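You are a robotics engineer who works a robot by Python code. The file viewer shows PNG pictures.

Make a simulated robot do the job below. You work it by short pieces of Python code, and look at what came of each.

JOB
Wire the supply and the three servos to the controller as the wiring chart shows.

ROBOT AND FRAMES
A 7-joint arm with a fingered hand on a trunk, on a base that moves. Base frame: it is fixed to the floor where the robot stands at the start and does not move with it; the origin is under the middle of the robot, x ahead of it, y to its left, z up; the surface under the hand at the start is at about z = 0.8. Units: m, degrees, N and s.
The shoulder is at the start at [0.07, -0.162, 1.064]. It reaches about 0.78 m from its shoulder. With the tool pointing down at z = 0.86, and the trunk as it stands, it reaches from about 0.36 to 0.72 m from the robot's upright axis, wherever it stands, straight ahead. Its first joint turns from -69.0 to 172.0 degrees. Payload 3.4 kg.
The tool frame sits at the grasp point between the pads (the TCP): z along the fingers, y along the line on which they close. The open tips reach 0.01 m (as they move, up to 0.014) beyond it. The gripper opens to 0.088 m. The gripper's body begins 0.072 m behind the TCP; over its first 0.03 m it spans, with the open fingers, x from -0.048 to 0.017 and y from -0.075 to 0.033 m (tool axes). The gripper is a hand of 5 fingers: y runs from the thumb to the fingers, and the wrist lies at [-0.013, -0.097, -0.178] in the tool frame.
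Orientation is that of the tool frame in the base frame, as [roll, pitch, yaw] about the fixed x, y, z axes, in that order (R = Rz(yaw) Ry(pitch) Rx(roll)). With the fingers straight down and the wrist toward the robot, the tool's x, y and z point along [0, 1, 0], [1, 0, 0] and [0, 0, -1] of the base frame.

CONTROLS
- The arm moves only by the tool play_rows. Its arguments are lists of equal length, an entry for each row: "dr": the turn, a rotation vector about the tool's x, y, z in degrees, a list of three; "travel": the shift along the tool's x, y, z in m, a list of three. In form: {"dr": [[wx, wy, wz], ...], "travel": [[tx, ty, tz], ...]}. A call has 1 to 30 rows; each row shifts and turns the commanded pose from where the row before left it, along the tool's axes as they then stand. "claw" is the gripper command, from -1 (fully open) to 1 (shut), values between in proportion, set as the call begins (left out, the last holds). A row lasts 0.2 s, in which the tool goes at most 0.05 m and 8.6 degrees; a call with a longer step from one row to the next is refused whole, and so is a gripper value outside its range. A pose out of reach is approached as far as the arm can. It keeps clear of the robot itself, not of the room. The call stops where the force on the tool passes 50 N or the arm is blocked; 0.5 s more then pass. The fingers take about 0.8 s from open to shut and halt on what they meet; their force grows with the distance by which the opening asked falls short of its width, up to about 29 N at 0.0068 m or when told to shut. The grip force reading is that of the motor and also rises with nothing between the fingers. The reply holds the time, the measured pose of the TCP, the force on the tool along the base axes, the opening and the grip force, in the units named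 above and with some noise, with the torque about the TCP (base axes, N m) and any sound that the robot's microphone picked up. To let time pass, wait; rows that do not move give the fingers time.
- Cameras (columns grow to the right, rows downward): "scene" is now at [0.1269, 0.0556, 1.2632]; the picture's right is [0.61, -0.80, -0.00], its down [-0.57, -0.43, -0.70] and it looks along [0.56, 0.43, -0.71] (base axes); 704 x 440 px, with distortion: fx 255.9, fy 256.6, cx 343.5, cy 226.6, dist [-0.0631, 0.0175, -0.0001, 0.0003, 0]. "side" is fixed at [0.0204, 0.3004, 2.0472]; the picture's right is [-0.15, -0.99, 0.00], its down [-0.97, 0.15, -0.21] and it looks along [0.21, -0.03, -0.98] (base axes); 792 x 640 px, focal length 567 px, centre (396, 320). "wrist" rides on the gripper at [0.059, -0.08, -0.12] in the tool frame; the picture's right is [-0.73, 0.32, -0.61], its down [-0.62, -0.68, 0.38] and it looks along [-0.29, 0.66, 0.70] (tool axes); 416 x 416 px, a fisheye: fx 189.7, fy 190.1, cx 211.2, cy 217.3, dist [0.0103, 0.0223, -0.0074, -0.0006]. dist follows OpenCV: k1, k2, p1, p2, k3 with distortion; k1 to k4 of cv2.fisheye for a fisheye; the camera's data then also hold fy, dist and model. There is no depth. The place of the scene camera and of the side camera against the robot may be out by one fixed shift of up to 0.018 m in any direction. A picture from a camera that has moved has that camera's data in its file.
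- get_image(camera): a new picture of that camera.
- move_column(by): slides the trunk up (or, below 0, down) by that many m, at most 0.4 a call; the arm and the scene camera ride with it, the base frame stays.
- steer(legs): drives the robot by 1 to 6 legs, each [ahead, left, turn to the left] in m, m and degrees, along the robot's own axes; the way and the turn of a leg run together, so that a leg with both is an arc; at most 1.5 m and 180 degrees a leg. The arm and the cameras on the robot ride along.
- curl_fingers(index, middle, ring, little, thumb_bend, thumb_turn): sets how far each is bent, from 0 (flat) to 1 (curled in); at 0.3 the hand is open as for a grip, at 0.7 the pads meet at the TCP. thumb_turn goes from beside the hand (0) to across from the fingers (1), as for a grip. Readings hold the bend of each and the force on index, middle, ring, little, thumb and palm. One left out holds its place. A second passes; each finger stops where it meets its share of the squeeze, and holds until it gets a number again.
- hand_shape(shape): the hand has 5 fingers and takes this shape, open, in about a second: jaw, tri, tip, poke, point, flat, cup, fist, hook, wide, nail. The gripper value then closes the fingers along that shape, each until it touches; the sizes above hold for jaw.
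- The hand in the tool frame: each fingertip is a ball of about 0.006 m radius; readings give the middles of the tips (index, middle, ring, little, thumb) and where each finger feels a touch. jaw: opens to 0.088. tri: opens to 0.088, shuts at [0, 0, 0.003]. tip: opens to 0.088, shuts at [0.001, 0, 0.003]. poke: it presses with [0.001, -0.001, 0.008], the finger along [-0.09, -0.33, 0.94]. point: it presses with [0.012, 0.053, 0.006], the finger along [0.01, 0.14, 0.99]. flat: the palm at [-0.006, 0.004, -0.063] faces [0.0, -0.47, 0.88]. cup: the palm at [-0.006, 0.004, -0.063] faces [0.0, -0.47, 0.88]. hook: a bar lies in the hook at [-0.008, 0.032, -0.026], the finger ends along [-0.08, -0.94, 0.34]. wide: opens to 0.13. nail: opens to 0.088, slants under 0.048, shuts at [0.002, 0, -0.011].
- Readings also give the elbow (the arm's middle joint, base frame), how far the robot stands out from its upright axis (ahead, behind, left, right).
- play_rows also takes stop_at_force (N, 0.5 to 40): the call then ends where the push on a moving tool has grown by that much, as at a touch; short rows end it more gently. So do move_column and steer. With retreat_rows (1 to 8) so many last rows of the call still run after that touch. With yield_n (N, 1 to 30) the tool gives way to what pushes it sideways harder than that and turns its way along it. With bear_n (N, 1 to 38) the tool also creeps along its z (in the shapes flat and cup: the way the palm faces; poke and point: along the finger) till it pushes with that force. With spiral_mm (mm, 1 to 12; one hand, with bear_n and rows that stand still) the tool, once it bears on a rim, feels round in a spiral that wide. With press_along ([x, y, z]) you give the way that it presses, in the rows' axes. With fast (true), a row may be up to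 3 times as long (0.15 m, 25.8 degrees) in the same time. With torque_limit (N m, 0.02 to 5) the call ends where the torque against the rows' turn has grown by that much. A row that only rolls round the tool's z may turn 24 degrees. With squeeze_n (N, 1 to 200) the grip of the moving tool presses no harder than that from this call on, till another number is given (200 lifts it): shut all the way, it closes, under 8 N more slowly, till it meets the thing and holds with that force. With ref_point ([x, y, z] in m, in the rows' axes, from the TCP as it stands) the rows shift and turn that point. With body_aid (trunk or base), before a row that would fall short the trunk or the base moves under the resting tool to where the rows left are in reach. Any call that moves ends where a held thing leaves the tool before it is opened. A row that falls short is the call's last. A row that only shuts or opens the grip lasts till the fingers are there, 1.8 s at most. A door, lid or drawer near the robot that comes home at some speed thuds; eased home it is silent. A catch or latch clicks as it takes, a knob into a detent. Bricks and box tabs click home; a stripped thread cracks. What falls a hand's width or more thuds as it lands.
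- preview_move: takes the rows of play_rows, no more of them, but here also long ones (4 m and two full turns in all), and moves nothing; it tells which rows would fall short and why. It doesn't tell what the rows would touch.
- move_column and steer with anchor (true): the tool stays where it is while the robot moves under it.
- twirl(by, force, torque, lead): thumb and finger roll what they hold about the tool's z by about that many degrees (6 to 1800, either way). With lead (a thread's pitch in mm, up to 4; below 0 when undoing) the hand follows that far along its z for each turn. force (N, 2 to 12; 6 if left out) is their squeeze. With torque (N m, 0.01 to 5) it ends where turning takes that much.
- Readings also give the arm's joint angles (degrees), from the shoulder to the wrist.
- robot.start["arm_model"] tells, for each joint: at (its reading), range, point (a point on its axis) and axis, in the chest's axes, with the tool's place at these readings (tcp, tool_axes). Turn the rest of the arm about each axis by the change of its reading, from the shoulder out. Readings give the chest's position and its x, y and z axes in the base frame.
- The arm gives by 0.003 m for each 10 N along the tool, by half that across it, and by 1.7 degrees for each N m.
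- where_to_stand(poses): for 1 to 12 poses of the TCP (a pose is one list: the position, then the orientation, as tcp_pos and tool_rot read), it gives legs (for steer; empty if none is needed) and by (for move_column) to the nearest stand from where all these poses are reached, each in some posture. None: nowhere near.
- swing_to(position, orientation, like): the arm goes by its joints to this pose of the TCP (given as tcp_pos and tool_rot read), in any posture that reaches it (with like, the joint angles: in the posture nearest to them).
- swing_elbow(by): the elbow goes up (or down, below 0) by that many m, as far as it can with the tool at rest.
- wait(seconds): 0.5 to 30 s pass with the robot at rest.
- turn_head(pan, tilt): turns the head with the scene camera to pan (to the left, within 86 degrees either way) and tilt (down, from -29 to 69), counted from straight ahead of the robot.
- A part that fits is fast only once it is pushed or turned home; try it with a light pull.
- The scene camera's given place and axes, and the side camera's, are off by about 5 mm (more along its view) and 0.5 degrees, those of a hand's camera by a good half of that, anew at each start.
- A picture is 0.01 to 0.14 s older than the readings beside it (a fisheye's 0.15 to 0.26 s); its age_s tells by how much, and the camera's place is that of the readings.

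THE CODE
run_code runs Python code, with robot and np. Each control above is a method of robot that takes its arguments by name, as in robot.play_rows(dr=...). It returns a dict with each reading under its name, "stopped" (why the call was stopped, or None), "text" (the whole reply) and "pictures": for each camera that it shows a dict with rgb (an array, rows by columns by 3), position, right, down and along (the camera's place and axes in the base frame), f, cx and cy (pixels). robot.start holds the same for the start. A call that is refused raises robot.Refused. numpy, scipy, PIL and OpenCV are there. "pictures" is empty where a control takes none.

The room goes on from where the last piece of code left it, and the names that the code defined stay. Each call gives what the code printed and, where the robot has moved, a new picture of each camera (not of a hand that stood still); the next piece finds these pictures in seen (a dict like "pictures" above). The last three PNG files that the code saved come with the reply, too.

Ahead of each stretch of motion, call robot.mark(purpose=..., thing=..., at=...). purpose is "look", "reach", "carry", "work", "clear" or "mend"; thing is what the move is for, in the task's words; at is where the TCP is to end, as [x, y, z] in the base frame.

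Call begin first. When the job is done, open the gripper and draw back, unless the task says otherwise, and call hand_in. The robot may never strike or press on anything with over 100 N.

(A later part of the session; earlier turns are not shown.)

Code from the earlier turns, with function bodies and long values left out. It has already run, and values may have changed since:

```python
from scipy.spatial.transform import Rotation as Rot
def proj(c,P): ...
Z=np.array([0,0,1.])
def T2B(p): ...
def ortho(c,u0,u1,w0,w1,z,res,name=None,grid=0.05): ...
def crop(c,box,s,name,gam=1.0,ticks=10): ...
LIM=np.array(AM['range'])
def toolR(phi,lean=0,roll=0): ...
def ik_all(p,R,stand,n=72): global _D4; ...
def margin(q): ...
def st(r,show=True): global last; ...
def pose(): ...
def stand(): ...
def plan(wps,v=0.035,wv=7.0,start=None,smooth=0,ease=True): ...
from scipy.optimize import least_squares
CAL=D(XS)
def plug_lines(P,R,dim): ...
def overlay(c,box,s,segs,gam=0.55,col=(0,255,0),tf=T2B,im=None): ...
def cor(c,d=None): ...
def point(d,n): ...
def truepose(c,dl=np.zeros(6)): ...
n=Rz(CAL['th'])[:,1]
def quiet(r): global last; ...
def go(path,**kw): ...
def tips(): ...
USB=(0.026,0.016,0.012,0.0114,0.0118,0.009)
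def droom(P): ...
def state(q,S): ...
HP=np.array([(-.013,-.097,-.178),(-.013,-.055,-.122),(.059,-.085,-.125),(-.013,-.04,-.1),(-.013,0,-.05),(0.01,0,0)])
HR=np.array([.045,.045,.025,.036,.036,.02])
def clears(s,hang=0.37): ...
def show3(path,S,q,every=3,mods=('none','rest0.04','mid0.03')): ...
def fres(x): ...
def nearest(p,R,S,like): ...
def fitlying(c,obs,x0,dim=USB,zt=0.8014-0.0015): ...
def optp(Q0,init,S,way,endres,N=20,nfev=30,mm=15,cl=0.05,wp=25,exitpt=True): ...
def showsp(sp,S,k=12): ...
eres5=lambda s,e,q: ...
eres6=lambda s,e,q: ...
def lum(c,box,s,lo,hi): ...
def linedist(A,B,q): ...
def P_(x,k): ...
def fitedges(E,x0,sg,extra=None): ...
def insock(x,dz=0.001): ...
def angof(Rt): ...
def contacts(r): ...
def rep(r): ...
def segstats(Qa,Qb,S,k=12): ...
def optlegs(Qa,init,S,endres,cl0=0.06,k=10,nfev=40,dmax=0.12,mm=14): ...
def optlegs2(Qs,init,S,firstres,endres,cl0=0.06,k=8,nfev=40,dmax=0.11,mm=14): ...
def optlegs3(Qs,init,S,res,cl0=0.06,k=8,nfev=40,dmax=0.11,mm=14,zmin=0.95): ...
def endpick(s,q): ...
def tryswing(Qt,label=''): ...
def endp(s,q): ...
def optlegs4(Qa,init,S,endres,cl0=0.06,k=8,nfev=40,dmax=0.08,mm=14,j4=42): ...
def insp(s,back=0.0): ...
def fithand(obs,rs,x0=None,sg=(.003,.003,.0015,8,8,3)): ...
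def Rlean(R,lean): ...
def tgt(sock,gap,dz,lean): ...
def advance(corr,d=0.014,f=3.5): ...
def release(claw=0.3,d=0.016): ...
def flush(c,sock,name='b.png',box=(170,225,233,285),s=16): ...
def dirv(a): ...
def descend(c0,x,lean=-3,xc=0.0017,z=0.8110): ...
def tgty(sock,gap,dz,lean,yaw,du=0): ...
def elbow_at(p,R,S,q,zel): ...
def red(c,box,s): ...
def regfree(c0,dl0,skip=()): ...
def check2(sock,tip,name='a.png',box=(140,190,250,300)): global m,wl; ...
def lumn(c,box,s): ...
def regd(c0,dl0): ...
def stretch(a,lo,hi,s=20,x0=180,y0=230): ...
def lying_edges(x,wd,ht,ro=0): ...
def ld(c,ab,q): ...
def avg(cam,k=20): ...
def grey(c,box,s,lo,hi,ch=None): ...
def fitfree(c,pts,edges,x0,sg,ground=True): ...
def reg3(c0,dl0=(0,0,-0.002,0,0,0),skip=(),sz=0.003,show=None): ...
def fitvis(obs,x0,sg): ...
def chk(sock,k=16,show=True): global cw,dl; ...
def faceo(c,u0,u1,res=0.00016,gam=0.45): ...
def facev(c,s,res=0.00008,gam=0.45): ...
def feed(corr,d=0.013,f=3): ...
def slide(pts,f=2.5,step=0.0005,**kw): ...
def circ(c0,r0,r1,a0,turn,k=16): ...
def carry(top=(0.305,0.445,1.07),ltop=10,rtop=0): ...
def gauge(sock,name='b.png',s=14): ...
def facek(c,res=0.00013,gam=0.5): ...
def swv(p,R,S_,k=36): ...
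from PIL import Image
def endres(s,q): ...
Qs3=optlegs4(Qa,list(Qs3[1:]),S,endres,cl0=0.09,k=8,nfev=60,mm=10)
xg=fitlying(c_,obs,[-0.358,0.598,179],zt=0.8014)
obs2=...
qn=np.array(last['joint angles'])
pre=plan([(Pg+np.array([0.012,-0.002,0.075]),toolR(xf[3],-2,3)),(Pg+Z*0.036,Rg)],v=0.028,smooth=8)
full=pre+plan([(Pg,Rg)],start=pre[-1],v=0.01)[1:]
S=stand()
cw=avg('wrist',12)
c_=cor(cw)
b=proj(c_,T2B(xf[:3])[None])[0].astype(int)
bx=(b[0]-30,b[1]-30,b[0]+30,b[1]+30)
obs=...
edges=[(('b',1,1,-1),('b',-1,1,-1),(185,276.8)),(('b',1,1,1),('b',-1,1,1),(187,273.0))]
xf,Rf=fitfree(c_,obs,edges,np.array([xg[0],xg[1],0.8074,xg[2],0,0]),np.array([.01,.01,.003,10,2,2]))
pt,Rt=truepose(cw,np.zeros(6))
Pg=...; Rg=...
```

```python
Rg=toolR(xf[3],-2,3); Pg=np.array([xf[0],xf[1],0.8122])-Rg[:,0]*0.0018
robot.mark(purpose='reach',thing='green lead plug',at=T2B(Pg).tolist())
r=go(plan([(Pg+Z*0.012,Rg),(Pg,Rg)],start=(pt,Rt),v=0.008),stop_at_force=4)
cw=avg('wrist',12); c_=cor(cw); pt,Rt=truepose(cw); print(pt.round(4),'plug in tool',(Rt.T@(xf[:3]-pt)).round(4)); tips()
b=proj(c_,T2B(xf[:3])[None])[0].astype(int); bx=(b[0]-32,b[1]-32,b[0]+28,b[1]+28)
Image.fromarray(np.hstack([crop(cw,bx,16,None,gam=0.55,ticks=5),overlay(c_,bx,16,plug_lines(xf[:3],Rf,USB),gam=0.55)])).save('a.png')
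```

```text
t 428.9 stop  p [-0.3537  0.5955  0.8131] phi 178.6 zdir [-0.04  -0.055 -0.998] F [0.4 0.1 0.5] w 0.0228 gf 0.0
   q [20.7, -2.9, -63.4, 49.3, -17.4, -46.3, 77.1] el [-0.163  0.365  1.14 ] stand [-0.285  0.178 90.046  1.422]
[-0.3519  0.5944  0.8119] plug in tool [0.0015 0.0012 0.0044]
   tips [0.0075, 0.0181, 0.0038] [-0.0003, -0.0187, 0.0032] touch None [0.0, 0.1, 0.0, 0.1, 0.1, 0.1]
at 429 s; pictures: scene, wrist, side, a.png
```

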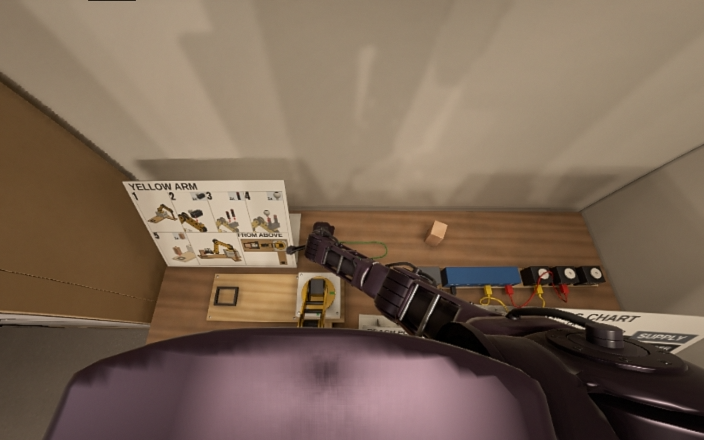

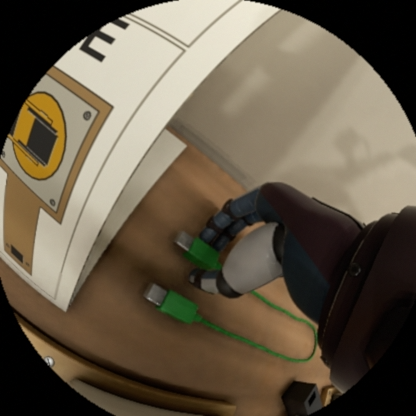

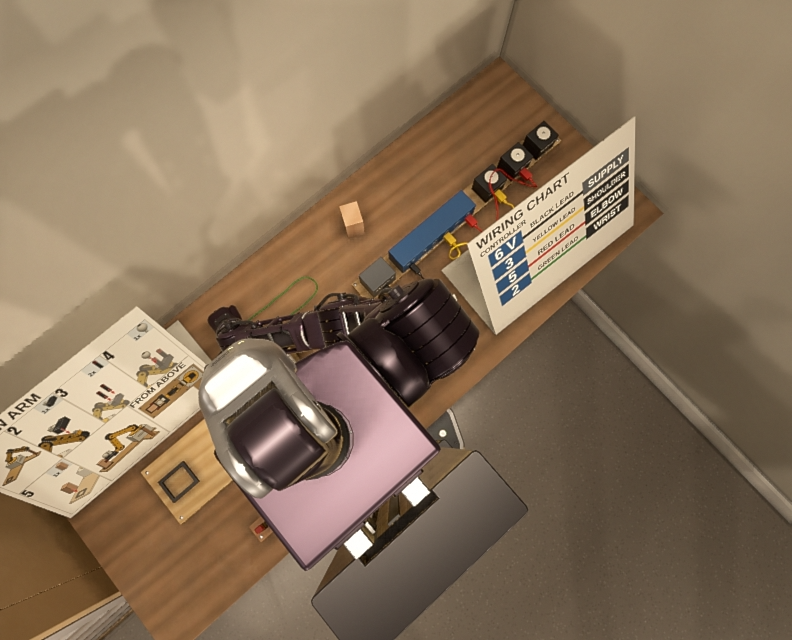

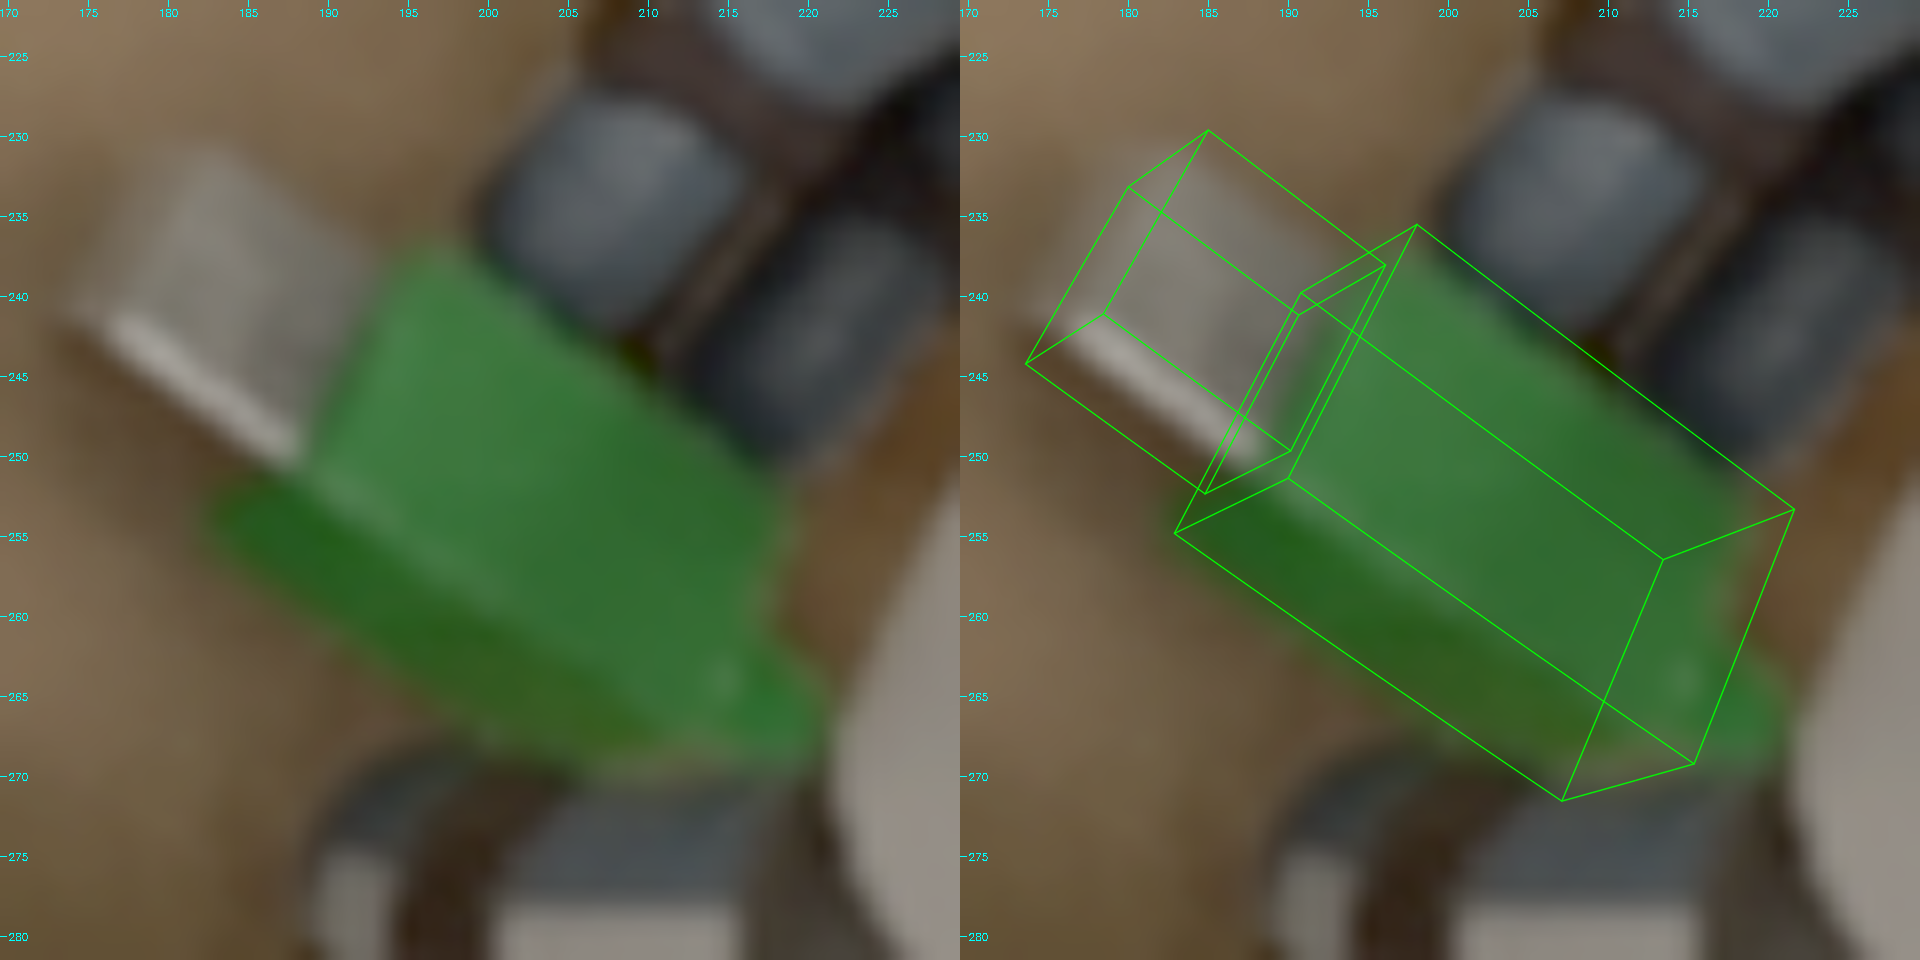

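```python
r=robot.play_rows(dr=[[0,0,0]]*4,travel=[[0.0003,0,0.0008],[0,0,0],[0,0,0],[0,0,0]],claw=1,squeeze_n=12); st(r); tips()
cw=avg('wrist',12)
crop(cw,(165,220,230,285),16,'a.png',gam=0.5,ticks=5)
print(r['fingertips'])
```

```text
t 430.6 stop None p [-0.3525  0.5939  0.8115] phi 178.6 zdir [-0.038 -0.055 -0.998] F [-0.  -0.6  0.6] w 0.0117 gf 12.0
   q [21.5, -2.6, -65.4, 48.9, -16.4, -46.4, 78.5] el [-0.164  0.372  1.138] stand [-0.285  0.176 90.046  1.421]
   tips [0.0079, 0.0101, 0.0045] [-0.0005, -0.0127, 0.0018] touch [[0.0086, 0.0068, 0.0032], [-0.0078, 0.0066, 0.0037], None, None, [-0.001, -0.0088, 0.002]] [5.9, 5.3, 0.0, 0.0, 11.3, 0.1]
[[0.0079, 0.0101, 0.0045], [-0.0081, 0.0113, 0.0026], [-0.0211, -0.0056, -0.0522], [-0.0306, -0.0063, -0.0576], [-0.0005, -0.0127, 0.0018]]
at 431 s; pictures: scene, wrist, side, a.png
```

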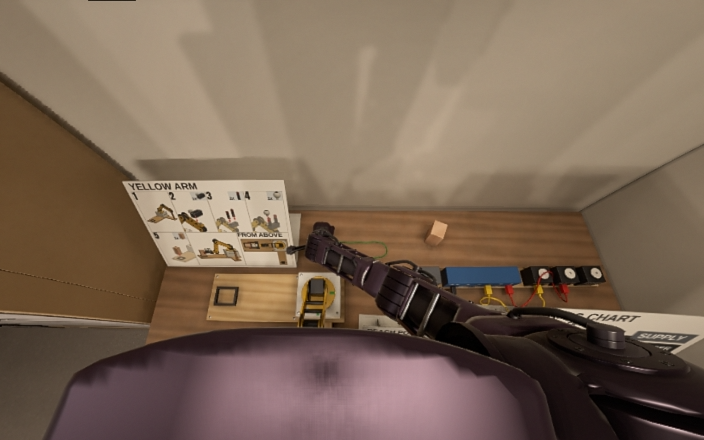

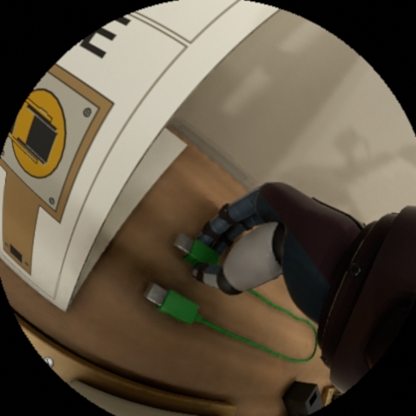

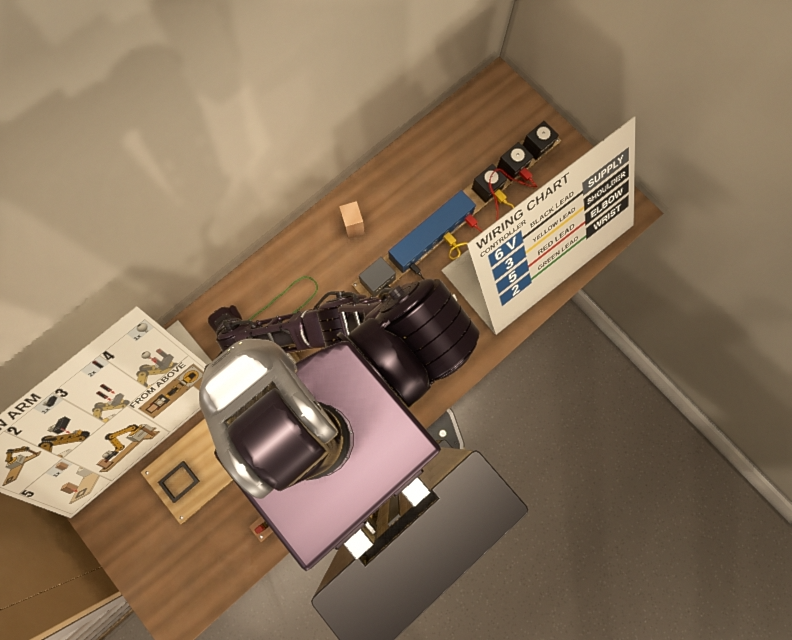

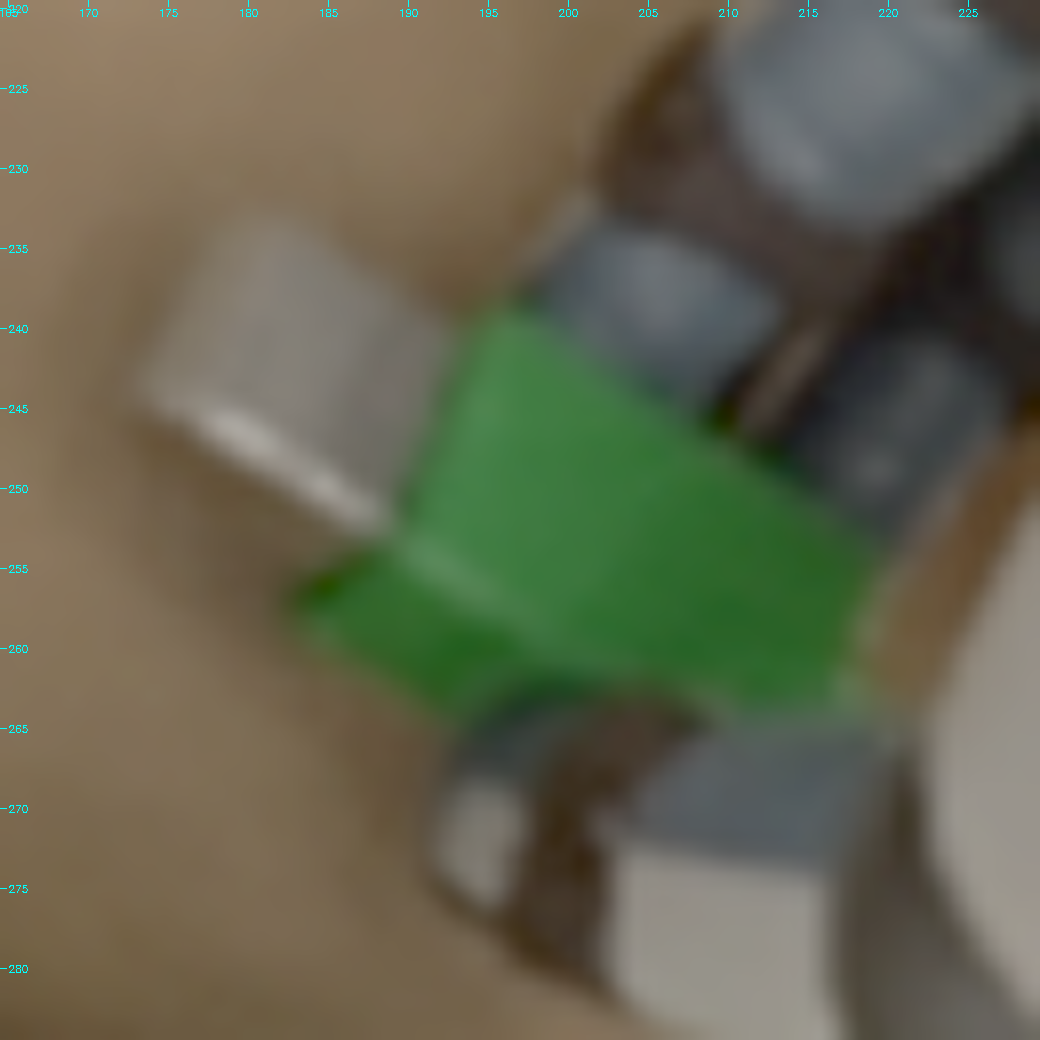

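```python
S=stand(); qn=np.array(last['joint angles']); p0,R0n=pose()
lift=plan([(p0+np.array([0.002,0,0.025]),R0n),(p0+np.array([0.025,0,0.08]),toolR(178,0,-1)),((-0.26,0.595,0.955),toolR(174,2,-8))],smooth=6,v=0.028)
ends=show3(lift,S,qn,every=0); Qa=ends[0]
def legs_lane(Qa,init,S,Pe,Re,zel=None,cl0=0.085,k=8,nfev=60,dmax=0.08,mm=10,wl=0.575,ww=12):
    def f(x):
        Q=np.vstack([Qa,x.reshape(-1,7)]); r=[]
        for a,b in zip(Q[:-1],Q[1:]):
            cl,P,dev,sink,ST=segstats(a,b,S,k)
            zz=np.array([s['R'][2,2] for s in ST])
            r+=list((b-a)/150)+list(np.diff(P,axis=0).ravel()*8)+list(np.maximum(0,cl0-cl[1:,0])*40)+list(np.maximum(0,0.085-cl[1:,1])*40)+list(np.maximum(0,dev-dmax)*30)+list(np.maximum(0,sink-0.01)*30)+list(np.maximum(0,0.955-P[1:,2])*30)
            r+=list((P[1:,1]-wl)*ww*np.clip((P[1:,0]+0.15)/0.15,0.3,1))+list((zz[1:]+1)*5)
            r+=list(np.maximum(0,mm-np.minimum(b-LIM[:,0],LIM[:,1]-b))/5)+[max(0,48-b[3])/2]
        s=ST[-1]
        return np.r_[r,(s['p']-Pe)*[12,30,12],Rot.from_matrix(s['R']@Re.T).as_rotvec()*3,(Q[-1][2]-105)/25]
    s=least_squares(f,np.ravel(init),x_scale=20,max_nfev=nfev); Q=np.vstack([Qa,s.x.reshape(-1,7)]); print('cost %.2f'%s.cost)
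    for a,b in zip(Q[:-1],Q[1:]):
        cl,P,dev,sink,ST=segstats(a,b,S,30); print('  ',b.round(),'p',P[-1].round(3),'el',ST[-1]['el'].round(2),'room %.3f self %.3f dev %.3f sink %.3f len %.2f'%(cl[:,0].min(),cl[:,1].min(),dev.max(),sink.max(),np.linalg.norm(np.diff(P,axis=0),axis=1).sum()))
        print('      ',[tuple(float(v) for v in p.round(2)) for p in P[::6]], 'phi',[int(np.degrees(np.arctan2(s_['R'][1,0],s_['R'][0,0]))) for s_ in ST[::10]])
    return Q
Pe=np.array([0.36,0.575,1.08]); Re=toolR(115,0,0)
qe=nearest(Pe,Re,S,np.array([70,15,110,80,-30,-40,-60])); print(qe.round())
Ql2=legs_lane(Qa,[np.array([0,0,35,105,-7,-72,9.]),qe],S,Pe,Re)
Ql3=legs_lane(Qa,[Qs3[2],Qs3[1],qe],S,Pe,Re)
```

```text
none min room 0.031 self 0.085 lead 0.115 0.106 at [0 0 3 7] margin 4 at 7 err 0.000 end [ 16.  20. -62. 102. -19. -77.  72.] [-0.04  0.34  1.14]
rest0.04 min room 0.031 self 0.085 lead 0.115 0.106 at [0 0 3 7] margin 2 at 7 err 0.000 end [ 22.  23. -70. 102. -16. -79.  79.] [-0.03  0.36  1.15]
mid0.03 min room 0.031 self 0.084 lead 0.115 0.106 at [0 0 3 7] margin 7 at 7 err 0.000 end [ 10.  17. -53. 102. -23. -74.  64.] [-0.06  0.31  1.13]
[ 72.  24. 106.  63. -56. -44. -38.]
cost 2.34
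   [-10.  11.  16. 107.   1. -71.  24.] p [0.035 0.552 0.954] el [-0.06  0.22  1.12] room 0.082 self 0.082 dev 0.047 sink 0.000 len 0.32
       [(-0.26, 0.59, 0.96), (-0.23, 0.61, 0.96), (-0.18, 0.62, 0.97), (-0.11, 0.62, 0.97), (-0.04, 0.6, 0.96), (0.03, 0.55, 0.95)] phi [173, 164, 155, 145]
   [ 50.  17.  85.  73. -27. -60. -27.] p [0.334 0.574 1.064] el [-0.01  0.47  1.24] room 0.082 self 0.082 dev 0.034 sink 0.000 len 0.37
       [(0.03, 0.55, 0.95), (0.15, 0.59, 1.01), (0.25, 0.59, 1.06), (0.31, 0.57, 1.08), (0.34, 0.56, 1.08), (0.33, 0.57, 1.06)] phi [145, 131, 119, 116]
cost 1.32
   [-11.  15.   2. 110.  -6. -71.  35.] p [-0.009  0.559  0.954] el [-0.05  0.22  1.12] room 0.096 self 0.084 dev 0.028 sink 0.000 len 0.26
       [(-0.26, 0.59, 0.96), (-0.23, 0.61, 0.96), (-0.19, 0.61, 0.96), (-0.14, 0.61, 0.96), (-0.08, 0.59, 0.96), (-0.01, 0.56, 0.95)] phi [173, 166, 157, 149]
   [ 17.   5.  50.  84. -11. -71.   1.] p [0.177 0.57  0.957] el [-0.07  0.35  1.13] room 0.085 self 0.084 dev 0.029 sink 0.000 len 0.20
       [(-0.01, 0.56, 0.95), (0.05, 0.58, 0.97), (0.1, 0.59, 0.98), (0.14, 0.58, 0.98), (0.17, 0.58, 0.97), (0.18, 0.57, 0.96)] phi [149, 139, 132, 127]
   [ 62.  19.  97.  69. -42. -50. -35.] p [0.346 0.576 1.07 ] el [0.   0.49 1.29] room 0.085 self 0.111 dev 0.008 sink 0.000 len 0.21
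       [(0.18, 0.57, 0.96), (0.24, 0.58, 1.0), (0.29, 0.57, 1.03), (0.32, 0.57, 1.05), (0.34, 0.57, 1.06), (0.35, 0.58, 1.07)] phi [127, 120, 116, 115]
at 431 s; pictures: none, as the robot has not moved
```

```python
lift=plan([(p0+np.array([0.002,0,0.025]),R0n),(p0+np.array([0.025,0.002,0.08]),toolR(178,0,-2)),((-0.26,0.595,0.955),toolR(174,2,-11))],smooth=6,v=0.028)
show3(lift,S,qn,every=0,mods=('none',))
Pv3=point(CAL,'v3'); print(Pv3)
robot.mark(purpose='carry',thing='green lead plug to the WRIST servo',at=T2B(Pv3-n*0.014).tolist())
r=go(lift); tips()
if not r['stopped']:
    S=stand()
    ok=tryswing(Ql2[1],'leg 1'); tips()
```

```text
none min room 0.031 self 0.085 lead 0.117 0.106 at [0 0 4 7] margin 5 at 7 err 0.000 end [ 15.  21. -63. 102. -24. -76.  74.] [-0.04  0.34  1.14]
[0.4799 0.4522 0.8297]
t 432.7 stop  p [-0.259   0.5935  0.955 ] phi 173.4 zdir [ 0.055  0.191 -0.98 ] F [-0.2  0.6 -1.4] w 0.0121 gf 12.4
   q [10.7, 18.4, -57.5, 102.0, -26.4, -73.9, 69.6] el [-0.049  0.319  1.129] stand [-0.284  0.176 90.046  1.421]
   tips [0.0085, 0.0098, 0.0029] [-0.0005, -0.0127, 0.0018] touch [[0.0077, 0.0062, 0.0034], [-0.007, 0.0066, 0.0028], None, None, [-0.0006, -0.0088, 0.0017]] [6.0, 5.1, 0.0, 0.1, 11.1, 0.0]
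leg 1 [-10.  11.  16. 107.   1. -71.  24.] [0.036 0.552 0.954] room 0.085 dev 0.041 sink 0.000
t 435.1 stop None p [0.0356 0.5514 0.9545] phi 145.5 zdir [-0.058 -0.075 -0.996] F [-0.5  0.1 -0.1] w 0.012 gf 12.2
   q [-10.3, 13.0, 13.8, 107.9, 1.5, -71.8, 26.5] el [-0.046  0.219  1.123] stand [-0.283  0.176 90.046  1.421]
   tips [0.0085, 0.0098, 0.0029] [0.0016, -0.013, 0.0021] touch [[0.0084, 0.007, 0.0025], [-0.0066, 0.0068, 0.0023], None, None, [0.0013, -0.0082, 0.0027]] [6.1, 4.7, 0.1, 0.0, 10.8, 0.1]
at 435 s; pictures: scene, wrist, side
```

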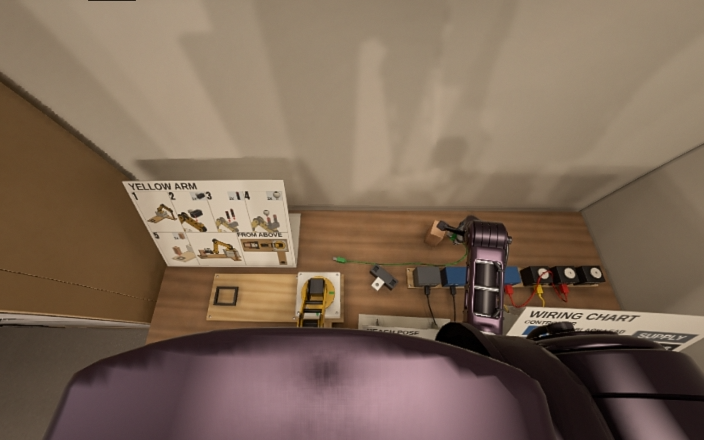

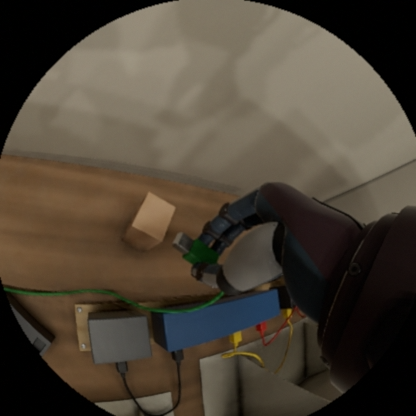

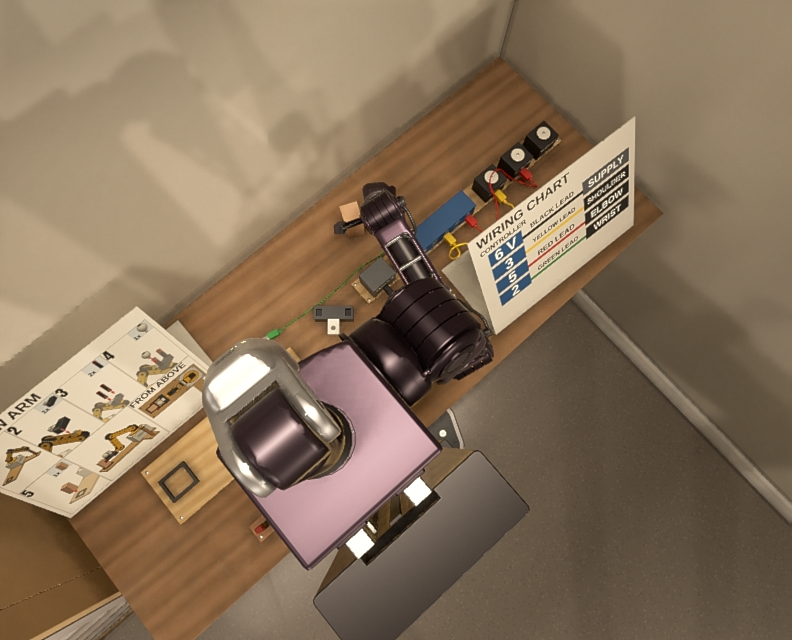

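```python
cs=avg('side',8); cc=avg('scene',8); cw=avg('wrist',8)
a=ortho(cor(cs),-0.40,0.2,0.42,0.70,0.807,0.0005); b=ortho(cor(cc),-0.40,0.2,0.42,0.70,0.807,0.0005)
Image.fromarray(np.vstack([a,b])).save('a.png')
crop(cw,(160,215,235,300),12,'b.png',gam=0.5,ticks=5)
Qa=np.array(last['joint angles'])
Pe=np.array([0.35,0.60,1.07]); Re=toolR(115,0,0)
Ql=legs_lane(Qa,[Ql2[2]],S,Pe,Re,wl=0.60,cl0=0.075)
```

```text
cost 1.62
   [ 50.  14.  83.  72. -28. -55. -24.] p [0.321 0.601 1.062] el [-0.02  0.47  1.24] room 0.082 self 0.084 dev 0.029 sink 0.000 len 0.36
       [(0.03, 0.55, 0.96), (0.15, 0.6, 1.01), (0.24, 0.6, 1.06), (0.3, 0.59, 1.08), (0.33, 0.58, 1.08), (0.32, 0.6, 1.06)] phi [145, 131, 119, 116]
at 435 s; pictures: a.png, b.png
```

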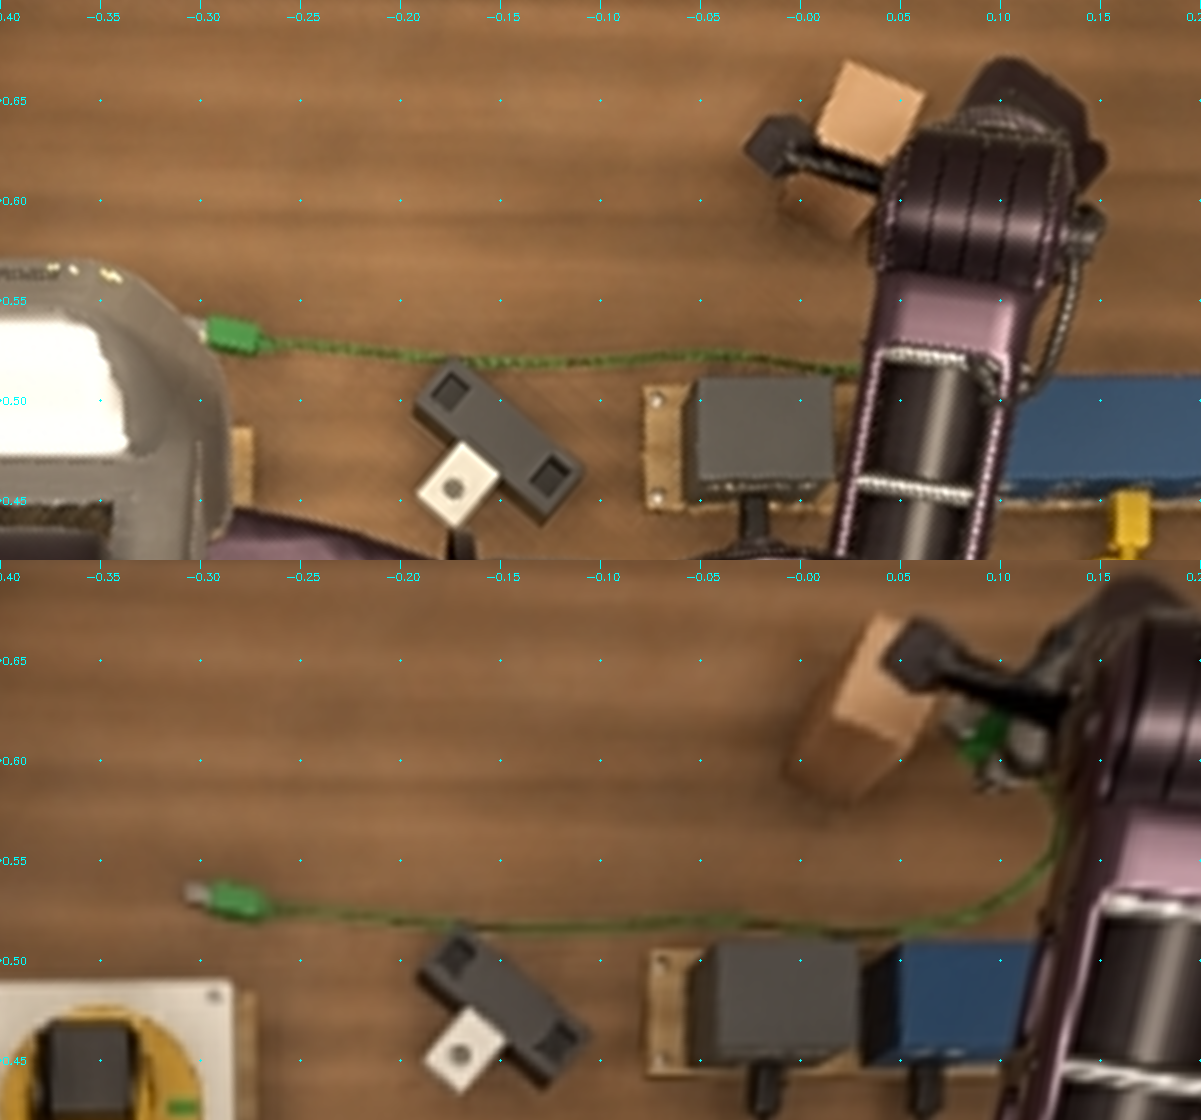

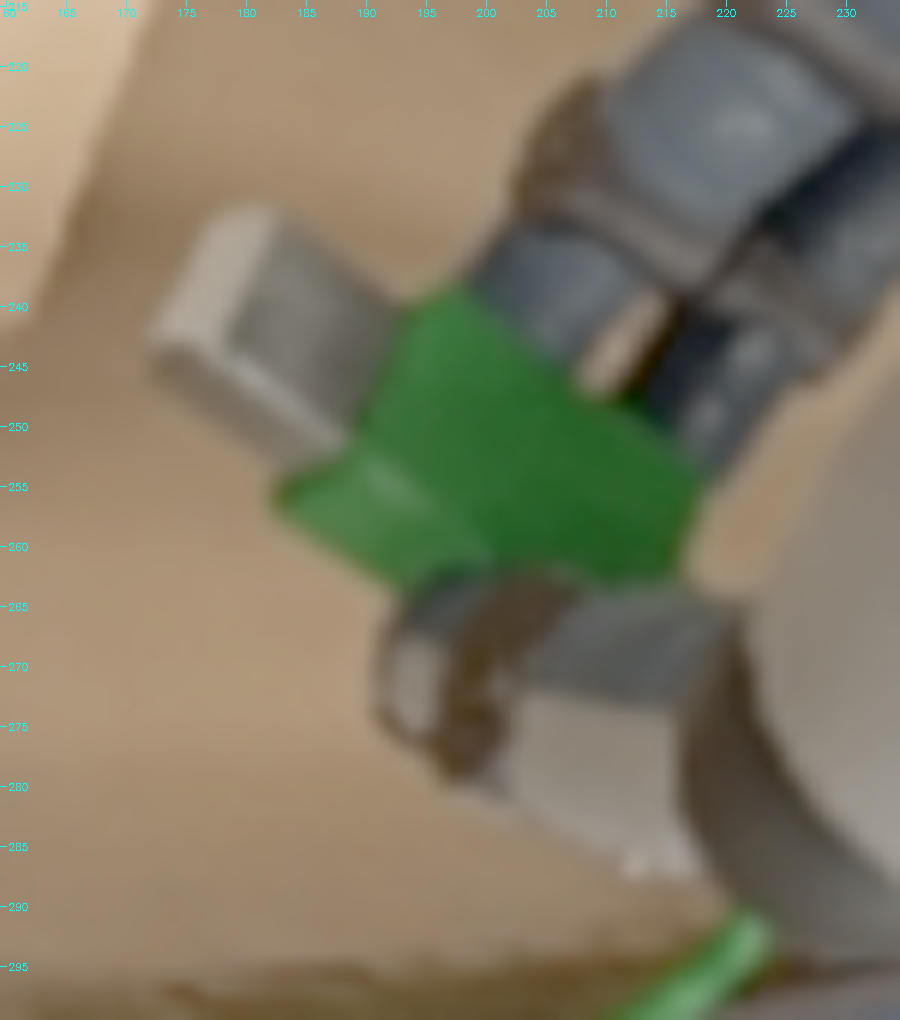

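```python
def tract(poses,g,Leff=0.372):
    g=np.array(g,float); out=[]
    for p,R in poses:
        x=R[:2,0]/np.linalg.norm(R[:2,0]); E=p[:2]-0.055*x; Lh=np.sqrt(max(Leff**2-(p[2]-0.815)**2,1e-4)); d=np.linalg.norm(E-g)
        if d>Lh: g=g+(E-g)*(d-Lh)/d
        out.append(g.copy())
    return np.array(out)
def legs_lane2(Qa,init,S,Pe,Re,cl0=0.07,k=10,nfev=60,dmax=0.08,mm=10):
    def f(x):
        Q=np.vstack([Qa,x.reshape(-1,7)]); r=[]; PP=[]
        for a,b in zip(Q[:-1],Q[1:]):
            cl,P,dev,sink,ST=segstats(a,b,S,k); PP+=[(s['p'],s['R']) for s in ST]
            zz=np.array([s['R'][2,2] for s in ST])
            r+=list((b-a)/150)+list(np.diff(P,axis=0).ravel()*8)+list(np.maximum(0,cl0-cl[1:,0])*40)+list(np.maximum(0,0.08-cl[1:,1])*40)+list(np.maximum(0,dev-dmax)*30)+list(np.maximum(0,sink-0.01)*30)+list(np.maximum(0,0.955-P[1:,2])*30)
            r+=list((zz[1:]+1)*5)+list(np.maximum(0,mm-np.minimum(b-LIM[:,0],LIM[:,1]-b))/5)+[max(0,50-b[3])/2]
        G=tract(PP,(-0.268,0.53)); s=ST[-1]
        return np.r_[r,(np.interp([-0.175,-0.1],G[:,0],G[:,1])-[0.545,0.55])*80,(s['p']-Pe)*[10,15,10],Rot.from_matrix(s['R']@Re.T).as_rotvec()*2,(Q[-1][2]-100)/25]
    s=least_squares(f,np.ravel(init),x_scale=20,max_nfev=nfev); Q=np.vstack([Qa,s.x.reshape(-1,7)]); print('cost %.2f'%s.cost); PP=[]
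    for a,b in zip(Q[:-1],Q[1:]):
        cl,P,dev,sink,ST=segstats(a,b,S,30); PP+=[(s['p'],s['R']) for s in ST]; print('  ',b.round(),'p',P[-1].round(3),'el',ST[-1]['el'].round(2),'room %.3f self %.3f dev %.3f sink %.3f len %.2f'%(cl[:,0].min(),cl[:,1].min(),dev.max(),sink.max(),np.linalg.norm(np.diff(P,axis=0),axis=1).sum()))
        print('      ',[tuple(float(v) for v in p.round(2)) for p in P[::6]], 'phi',[int(np.degrees(np.arctan2(s_['R'][1,0],s_['R'][0,0]))) for s_ in ST[::10]])
    print('   g2',tract(PP,(-0.268,0.53))[::5].round(3).tolist())
    return Q
Pe=np.array([0.32,0.61,1.05]); Re=toolR(120,0,0)
Qm1=legs_lane2(Qa,[Ql[1]],S,Pe,Re)
Qm2=legs_lane2(Qa,[Qa*0.6+Ql[1]*0.4,Ql[1]],S,Pe,Re)
```

```text
cost 1.76
   [ 51.   3.  86.  85. -22. -53. -35.] p [0.274 0.612 1.059] el [-0.08  0.48  1.23] room 0.089 self 0.084 dev 0.034 sink 0.000 len 0.34
       [(0.03, 0.55, 0.96), (0.13, 0.6, 1.02), (0.22, 0.61, 1.07), (0.27, 0.6, 1.09), (0.29, 0.6, 1.08), (0.27, 0.61, 1.06)] phi [145, 134, 123, 121]
   g2 [[-0.264, 0.53], [-0.155, 0.535], [-0.053, 0.545], [0.023, 0.551], [0.06, 0.552], [0.063, 0.552], [0.063, 0.552]]
cost 0.65
   [ 17. -12.  44.  96. -14. -61.  -5.] p [0.065 0.641 0.982] el [-0.17  0.36  1.13] room 0.070 self 0.080 dev 0.019 sink 0.000 len 0.11
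       [(0.03, 0.55, 0.96), (0.05, 0.58, 0.97), (0.07, 0.6, 0.98), (0.07, 0.62, 0.98), (0.07, 0.63, 0.99), (0.07, 0.64, 0.98)] phi [145, 142, 140, 139]
   [ 58.  12.  94.  71. -35. -50. -35.] p [0.3   0.608 1.041] el [-0.03  0.5   1.26] room 0.069 self 0.080 dev 0.007 sink 0.000 len 0.25
       [(0.07, 0.64, 0.98), (0.14, 0.64, 1.0), (0.21, 0.63, 1.02), (0.25, 0.61, 1.03), (0.28, 0.61, 1.04), (0.3, 0.61, 1.04)] phi [139, 130, 123, 119]
   g2 [[-0.264, 0.53], [-0.244, 0.53], [-0.227, 0.531], [-0.215, 0.532], [-0.209, 0.533], [-0.208, 0.533], [-0.208, 0.533], [-0.162, 0.543], [-0.1, 0.552], [-0.049, 0.557], [-0.01, 0.558], [0.015, 0.558], [0.03, 0.558]]
at 435 s; pictures: none, as the robot has not moved
```

```python
ok=tryswing(Qm2[1],'leg A'); tips()
cs=avg('side',8); cc=avg('scene',8)
a=ortho(cor(cs),-0.40,0.2,0.42,0.70,0.807,0.0005); b=ortho(cor(cc),-0.40,0.2,0.42,0.70,0.807,0.0005)
Image.fromarray(np.vstack([a,b])).save('a.png')
```

```text
leg A [ 17. -12.  44.  96. -14. -61.  -5.] [0.065 0.641 0.982] room 0.070 dev 0.019 sink 0.000
t 436.2 stop None p [0.0648 0.6402 0.9817] phi 139.6 zdir [-0.007  0.067 -0.998] F [-0.8  0.2  0.3] w 0.012 gf 11.5
   q [4.8, 8.6, 18.1, 96.7, -6.9, -66.4, 25.4] el [-0.069  0.299  1.12 ] stand [-0.283  0.176 90.046  1.42 ]
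   tips [0.0085, 0.0098, 0.0029] [0.0016, -0.013, 0.0021] touch [[0.0078, 0.0076, 0.0036], [-0.0073, 0.0069, 0.0032], None, None, [0.0012, -0.0093, 0.0026]] [6.1, 4.7, 0.1, 0.0, 10.8, 0.0]
at 436 s; pictures: scene, wrist, side, a.png
```

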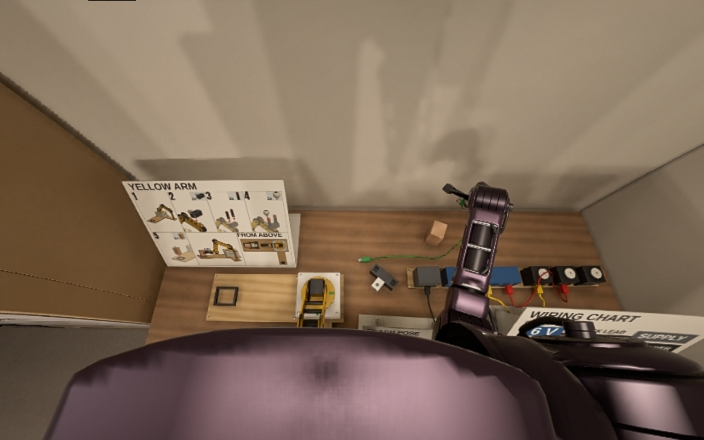

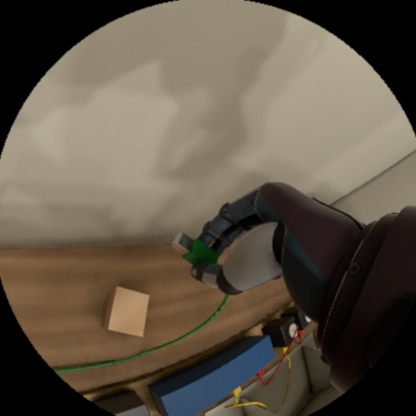

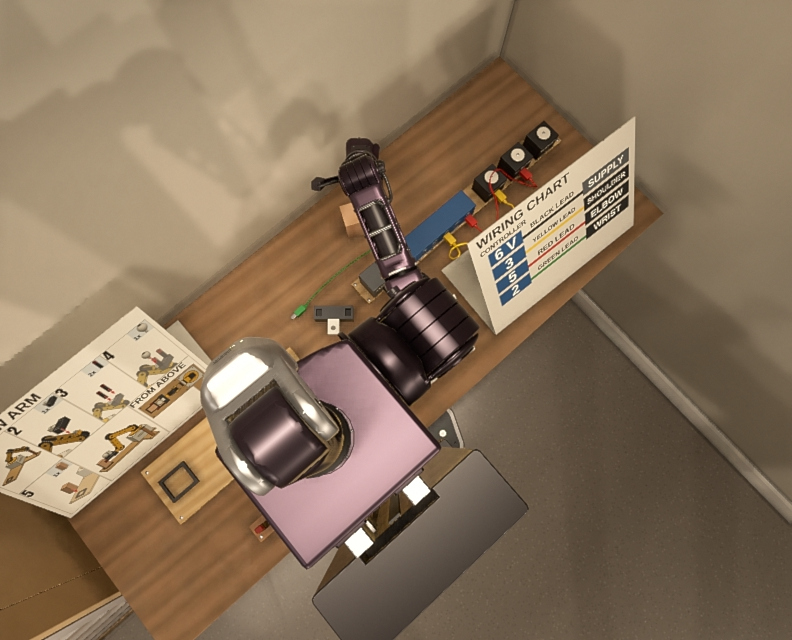

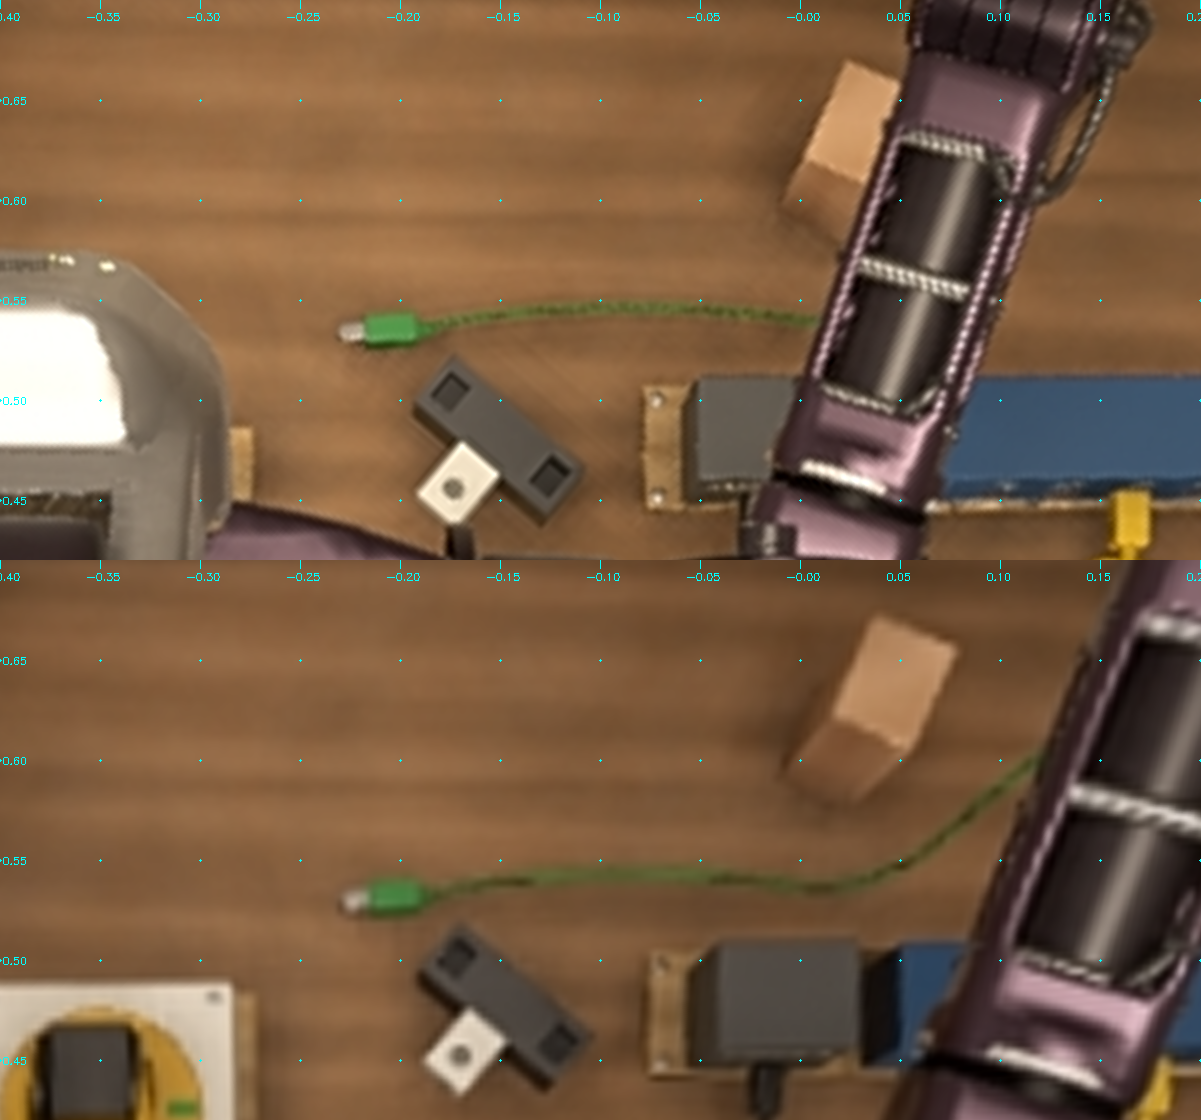

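```python
Qa=np.array(last['joint angles']); S=stand()
for Pe,phi in (((0.30,0.615,1.05),118),((0.33,0.61,1.08),118)):
    Pe=np.array(Pe); Re=toolR(phi,0,0); print(Pe)
    sols=[s for s in ik_all(Pe,Re,S,24) if margin(s['q'])>0 and s['q'][5]<0 and s['q'][2]>20 and s['q'][1]<80]
    for s in sorted(sols,key=lambda s:s['q'][2]):
        cl,P,dev,sink,ST=segstats(Qa,s['q'],S,30); G=tract([(x['p'],x['R']) for x in ST],(-0.185,0.535))
        print('  ',s['q'].round(),s['el'].round(2),'room %.3f self %.3f dev %.3f maxw %.3f'%(cl[:,0].min(),cl[:,1].min(),dev.max(),P[:,1].max()),'g2 w@0.02 %.3f'%np.interp(0.02,G[:,0],G[:,1]),G[-1].round(3))
```

```text
[0.3   0.615 1.05 ]
   [ 18.  37.  24.  69.   6. -70.  32.] [0.07 0.34 1.2 ] room 0.068 self 0.114 dev 0.019 maxw 0.642 g2 w@0.02 0.561 [0.038 0.561]
   [ 22.  30.  34.  69.  -3. -70.  22.] [0.05 0.37 1.19] room 0.068 self 0.114 dev 0.016 maxw 0.642 g2 w@0.02 0.561 [0.038 0.561]
   [ 28.  24.  45.  69. -11. -69.  12.] [0.02 0.39 1.19] room 0.067 self 0.114 dev 0.014 maxw 0.643 g2 w@0.02 0.562 [0.038 0.562]
   [ 34.  19.  55.  69. -20. -66.   3.] [0.   0.42 1.19] room 0.064 self 0.114 dev 0.016 maxw 0.645 g2 w@0.02 0.563 [0.037 0.564]
   [ 41.  15.  66.  69. -28. -63.  -7.] [-0.02  0.45  1.21] room 0.061 self 0.114 dev 0.021 maxw 0.648 g2 w@0.02 0.565 [0.037 0.566]
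   [ 49.  13.  77.  69. -35. -58. -16.] [-0.03  0.47  1.23] room 0.059 self 0.114 dev 0.029 maxw 0.651 g2 w@0.02 0.568 [0.047 0.568]
   [ 57.  12.  88.  69. -42. -52. -24.] [-0.03  0.49  1.26] room 0.056 self 0.114 dev 0.038 maxw 0.654 g2 w@0.02 0.570 [0.071 0.571]
   [ 65.  12.  99.  69. -48. -46. -33.] [-0.03  0.51  1.29] room 0.054 self 0.114 dev 0.056 maxw 0.656 g2 w@0.02 0.572 [0.106 0.572]
   [ 72.  14. 110.  69. -54. -39. -41.] [-0.02  0.52  1.32] room 0.052 self 0.114 dev 0.090 maxw 0.657 g2 w@0.02 0.573 [0.152 0.572]
   [ 80.  18. 121.  69. -58. -31. -50.] [-0.01  0.53  1.36] room 0.051 self 0.114 dev 0.128 maxw 0.658 g2 w@0.02 0.574 [0.207 0.567]
   [ 86.  22. 131.  69. -61. -23. -61.] [0.01 0.52 1.38] room 0.051 self 0.114 dev 0.169 maxw 0.659 g2 w@0.02 0.575 [0.273 0.554]
   [ 92.  28. 142.  69. -60. -15. -74.] [0.04 0.51 1.41] room 0.050 self 0.114 dev 0.212 maxw 0.660 g2 w@0.02 0.575 [0.36  0.524]
[0.33 0.61 1.08]
   [ 20.  41.  25.  66.   9. -71.  27.] [0.09 0.35 1.22] room 0.067 self 0.114 dev 0.024 maxw 0.643 g2 w@0.02 0.563 [0.095 0.565]
   [ 25.  35.  35.  66.  -1. -71.  18.] [0.07 0.37 1.21] room 0.067 self 0.114 dev 0.022 maxw 0.643 g2 w@0.02 0.564 [0.095 0.565]
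   [ 31.  29.  45.  66. -10. -70.   9.] [0.05 0.4  1.21] room 0.066 self 0.114 dev 0.020 maxw 0.644 g2 w@0.02 0.565 [0.095 0.566]
   [ 37.  24.  55.  66. -19. -68.  -0.] [0.03 0.42 1.22] room 0.063 self 0.114 dev 0.019 maxw 0.646 g2 w@0.02 0.566 [0.095 0.567]
   [ 44.  21.  66.  66. -27. -65.  -9.] [0.01 0.45 1.23] room 0.061 self 0.114 dev 0.022 maxw 0.649 g2 w@0.02 0.567 [0.095 0.569]
   [ 52.  18.  76.  66. -36. -60. -17.] [0.   0.47 1.25] room 0.058 self 0.114 dev 0.027 maxw 0.652 g2 w@0.02 0.569 [0.098 0.571]
   [ 60.  17.  87.  66. -44. -55. -25.] [-0.    0.49  1.28] room 0.056 self 0.114 dev 0.033 maxw 0.654 g2 w@0.02 0.571 [0.116 0.572]
   [ 67.  18.  97.  66. -51. -48. -33.] [-0.    0.51  1.31] room 0.054 self 0.114 dev 0.044 maxw 0.656 g2 w@0.02 0.572 [0.148 0.572]
   [ 75.  19. 108.  66. -58. -41. -40.] [0.   0.52 1.34] room 0.052 self 0.114 dev 0.075 maxw 0.657 g2 w@0.02 0.573 [0.192 0.569]
   [ 82.  22. 119.  66. -65. -33. -47.] [0.02 0.52 1.37] room 0.051 self 0.114 dev 0.112 maxw 0.658 g2 w@0.02 0.574 [0.247 0.56 ]
   [ 89.  26. 129.  66. -71. -25. -53.] [0.03 0.51 1.4 ] room 0.051 self 0.114 dev 0.152 maxw 0.659 g2 w@0.02 0.574 [0.316 0.541]
   [ 95.  31. 139.  66. -78. -17. -60.] [0.05 0.5  1.42] room 0.051 self 0.114 dev 0.196 maxw 0.659 g2 w@0.02 0.574 [0.43  0.466]
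at 436 s; pictures: none, as the robot has not moved
```

```python
Pe=np.array([0.31,0.595,1.05]); Re=toolR(120,0,0)
qe=nearest(Pe,Re,S,np.array([58,12,92,72,-40,-52,-28]))
ok=tryswing(qe,'leg B'); tips()
cs=avg('side',8); cc=avg('scene',8)
a=ortho(cor(cs),-0.25,0.6,0.40,0.72,0.807,0.0006); b=ortho(cor(cc),-0.25,0.6,0.40,0.72,0.807,0.0006)
Image.fromarray(np.vstack([a,b])).save('a.png')
```

```text
leg B [ 57.  13.  91.  71. -39. -53. -33.] [0.31  0.595 1.05 ] room 0.057 dev 0.049 sink 0.000
t 439.2 stop None p [0.3102 0.5955 1.0499] phi 120.0 zdir [ 0.006 -0.003 -1.   ] F [ 0.  -0.5 -1.1] w 0.0121 gf 11.7
   q [56.8, 12.7, 90.6, 72.2, -38.1, -53.8, -32.8] el [-0.03   0.493  1.261] stand [-0.284  0.178 90.046  1.422]
   tips [0.0085, 0.0098, 0.0029] [0.0016, -0.013, 0.0021] touch [[0.0081, 0.0067, 0.0033], [-0.0081, 0.0069, 0.0031], None, None, [0.0012, -0.0099, 0.0015]] [5.7, 5.0, 0.1, 0.1, 10.6, 0.0]
at 439 s; pictures: scene, wrist, side, a.png
```

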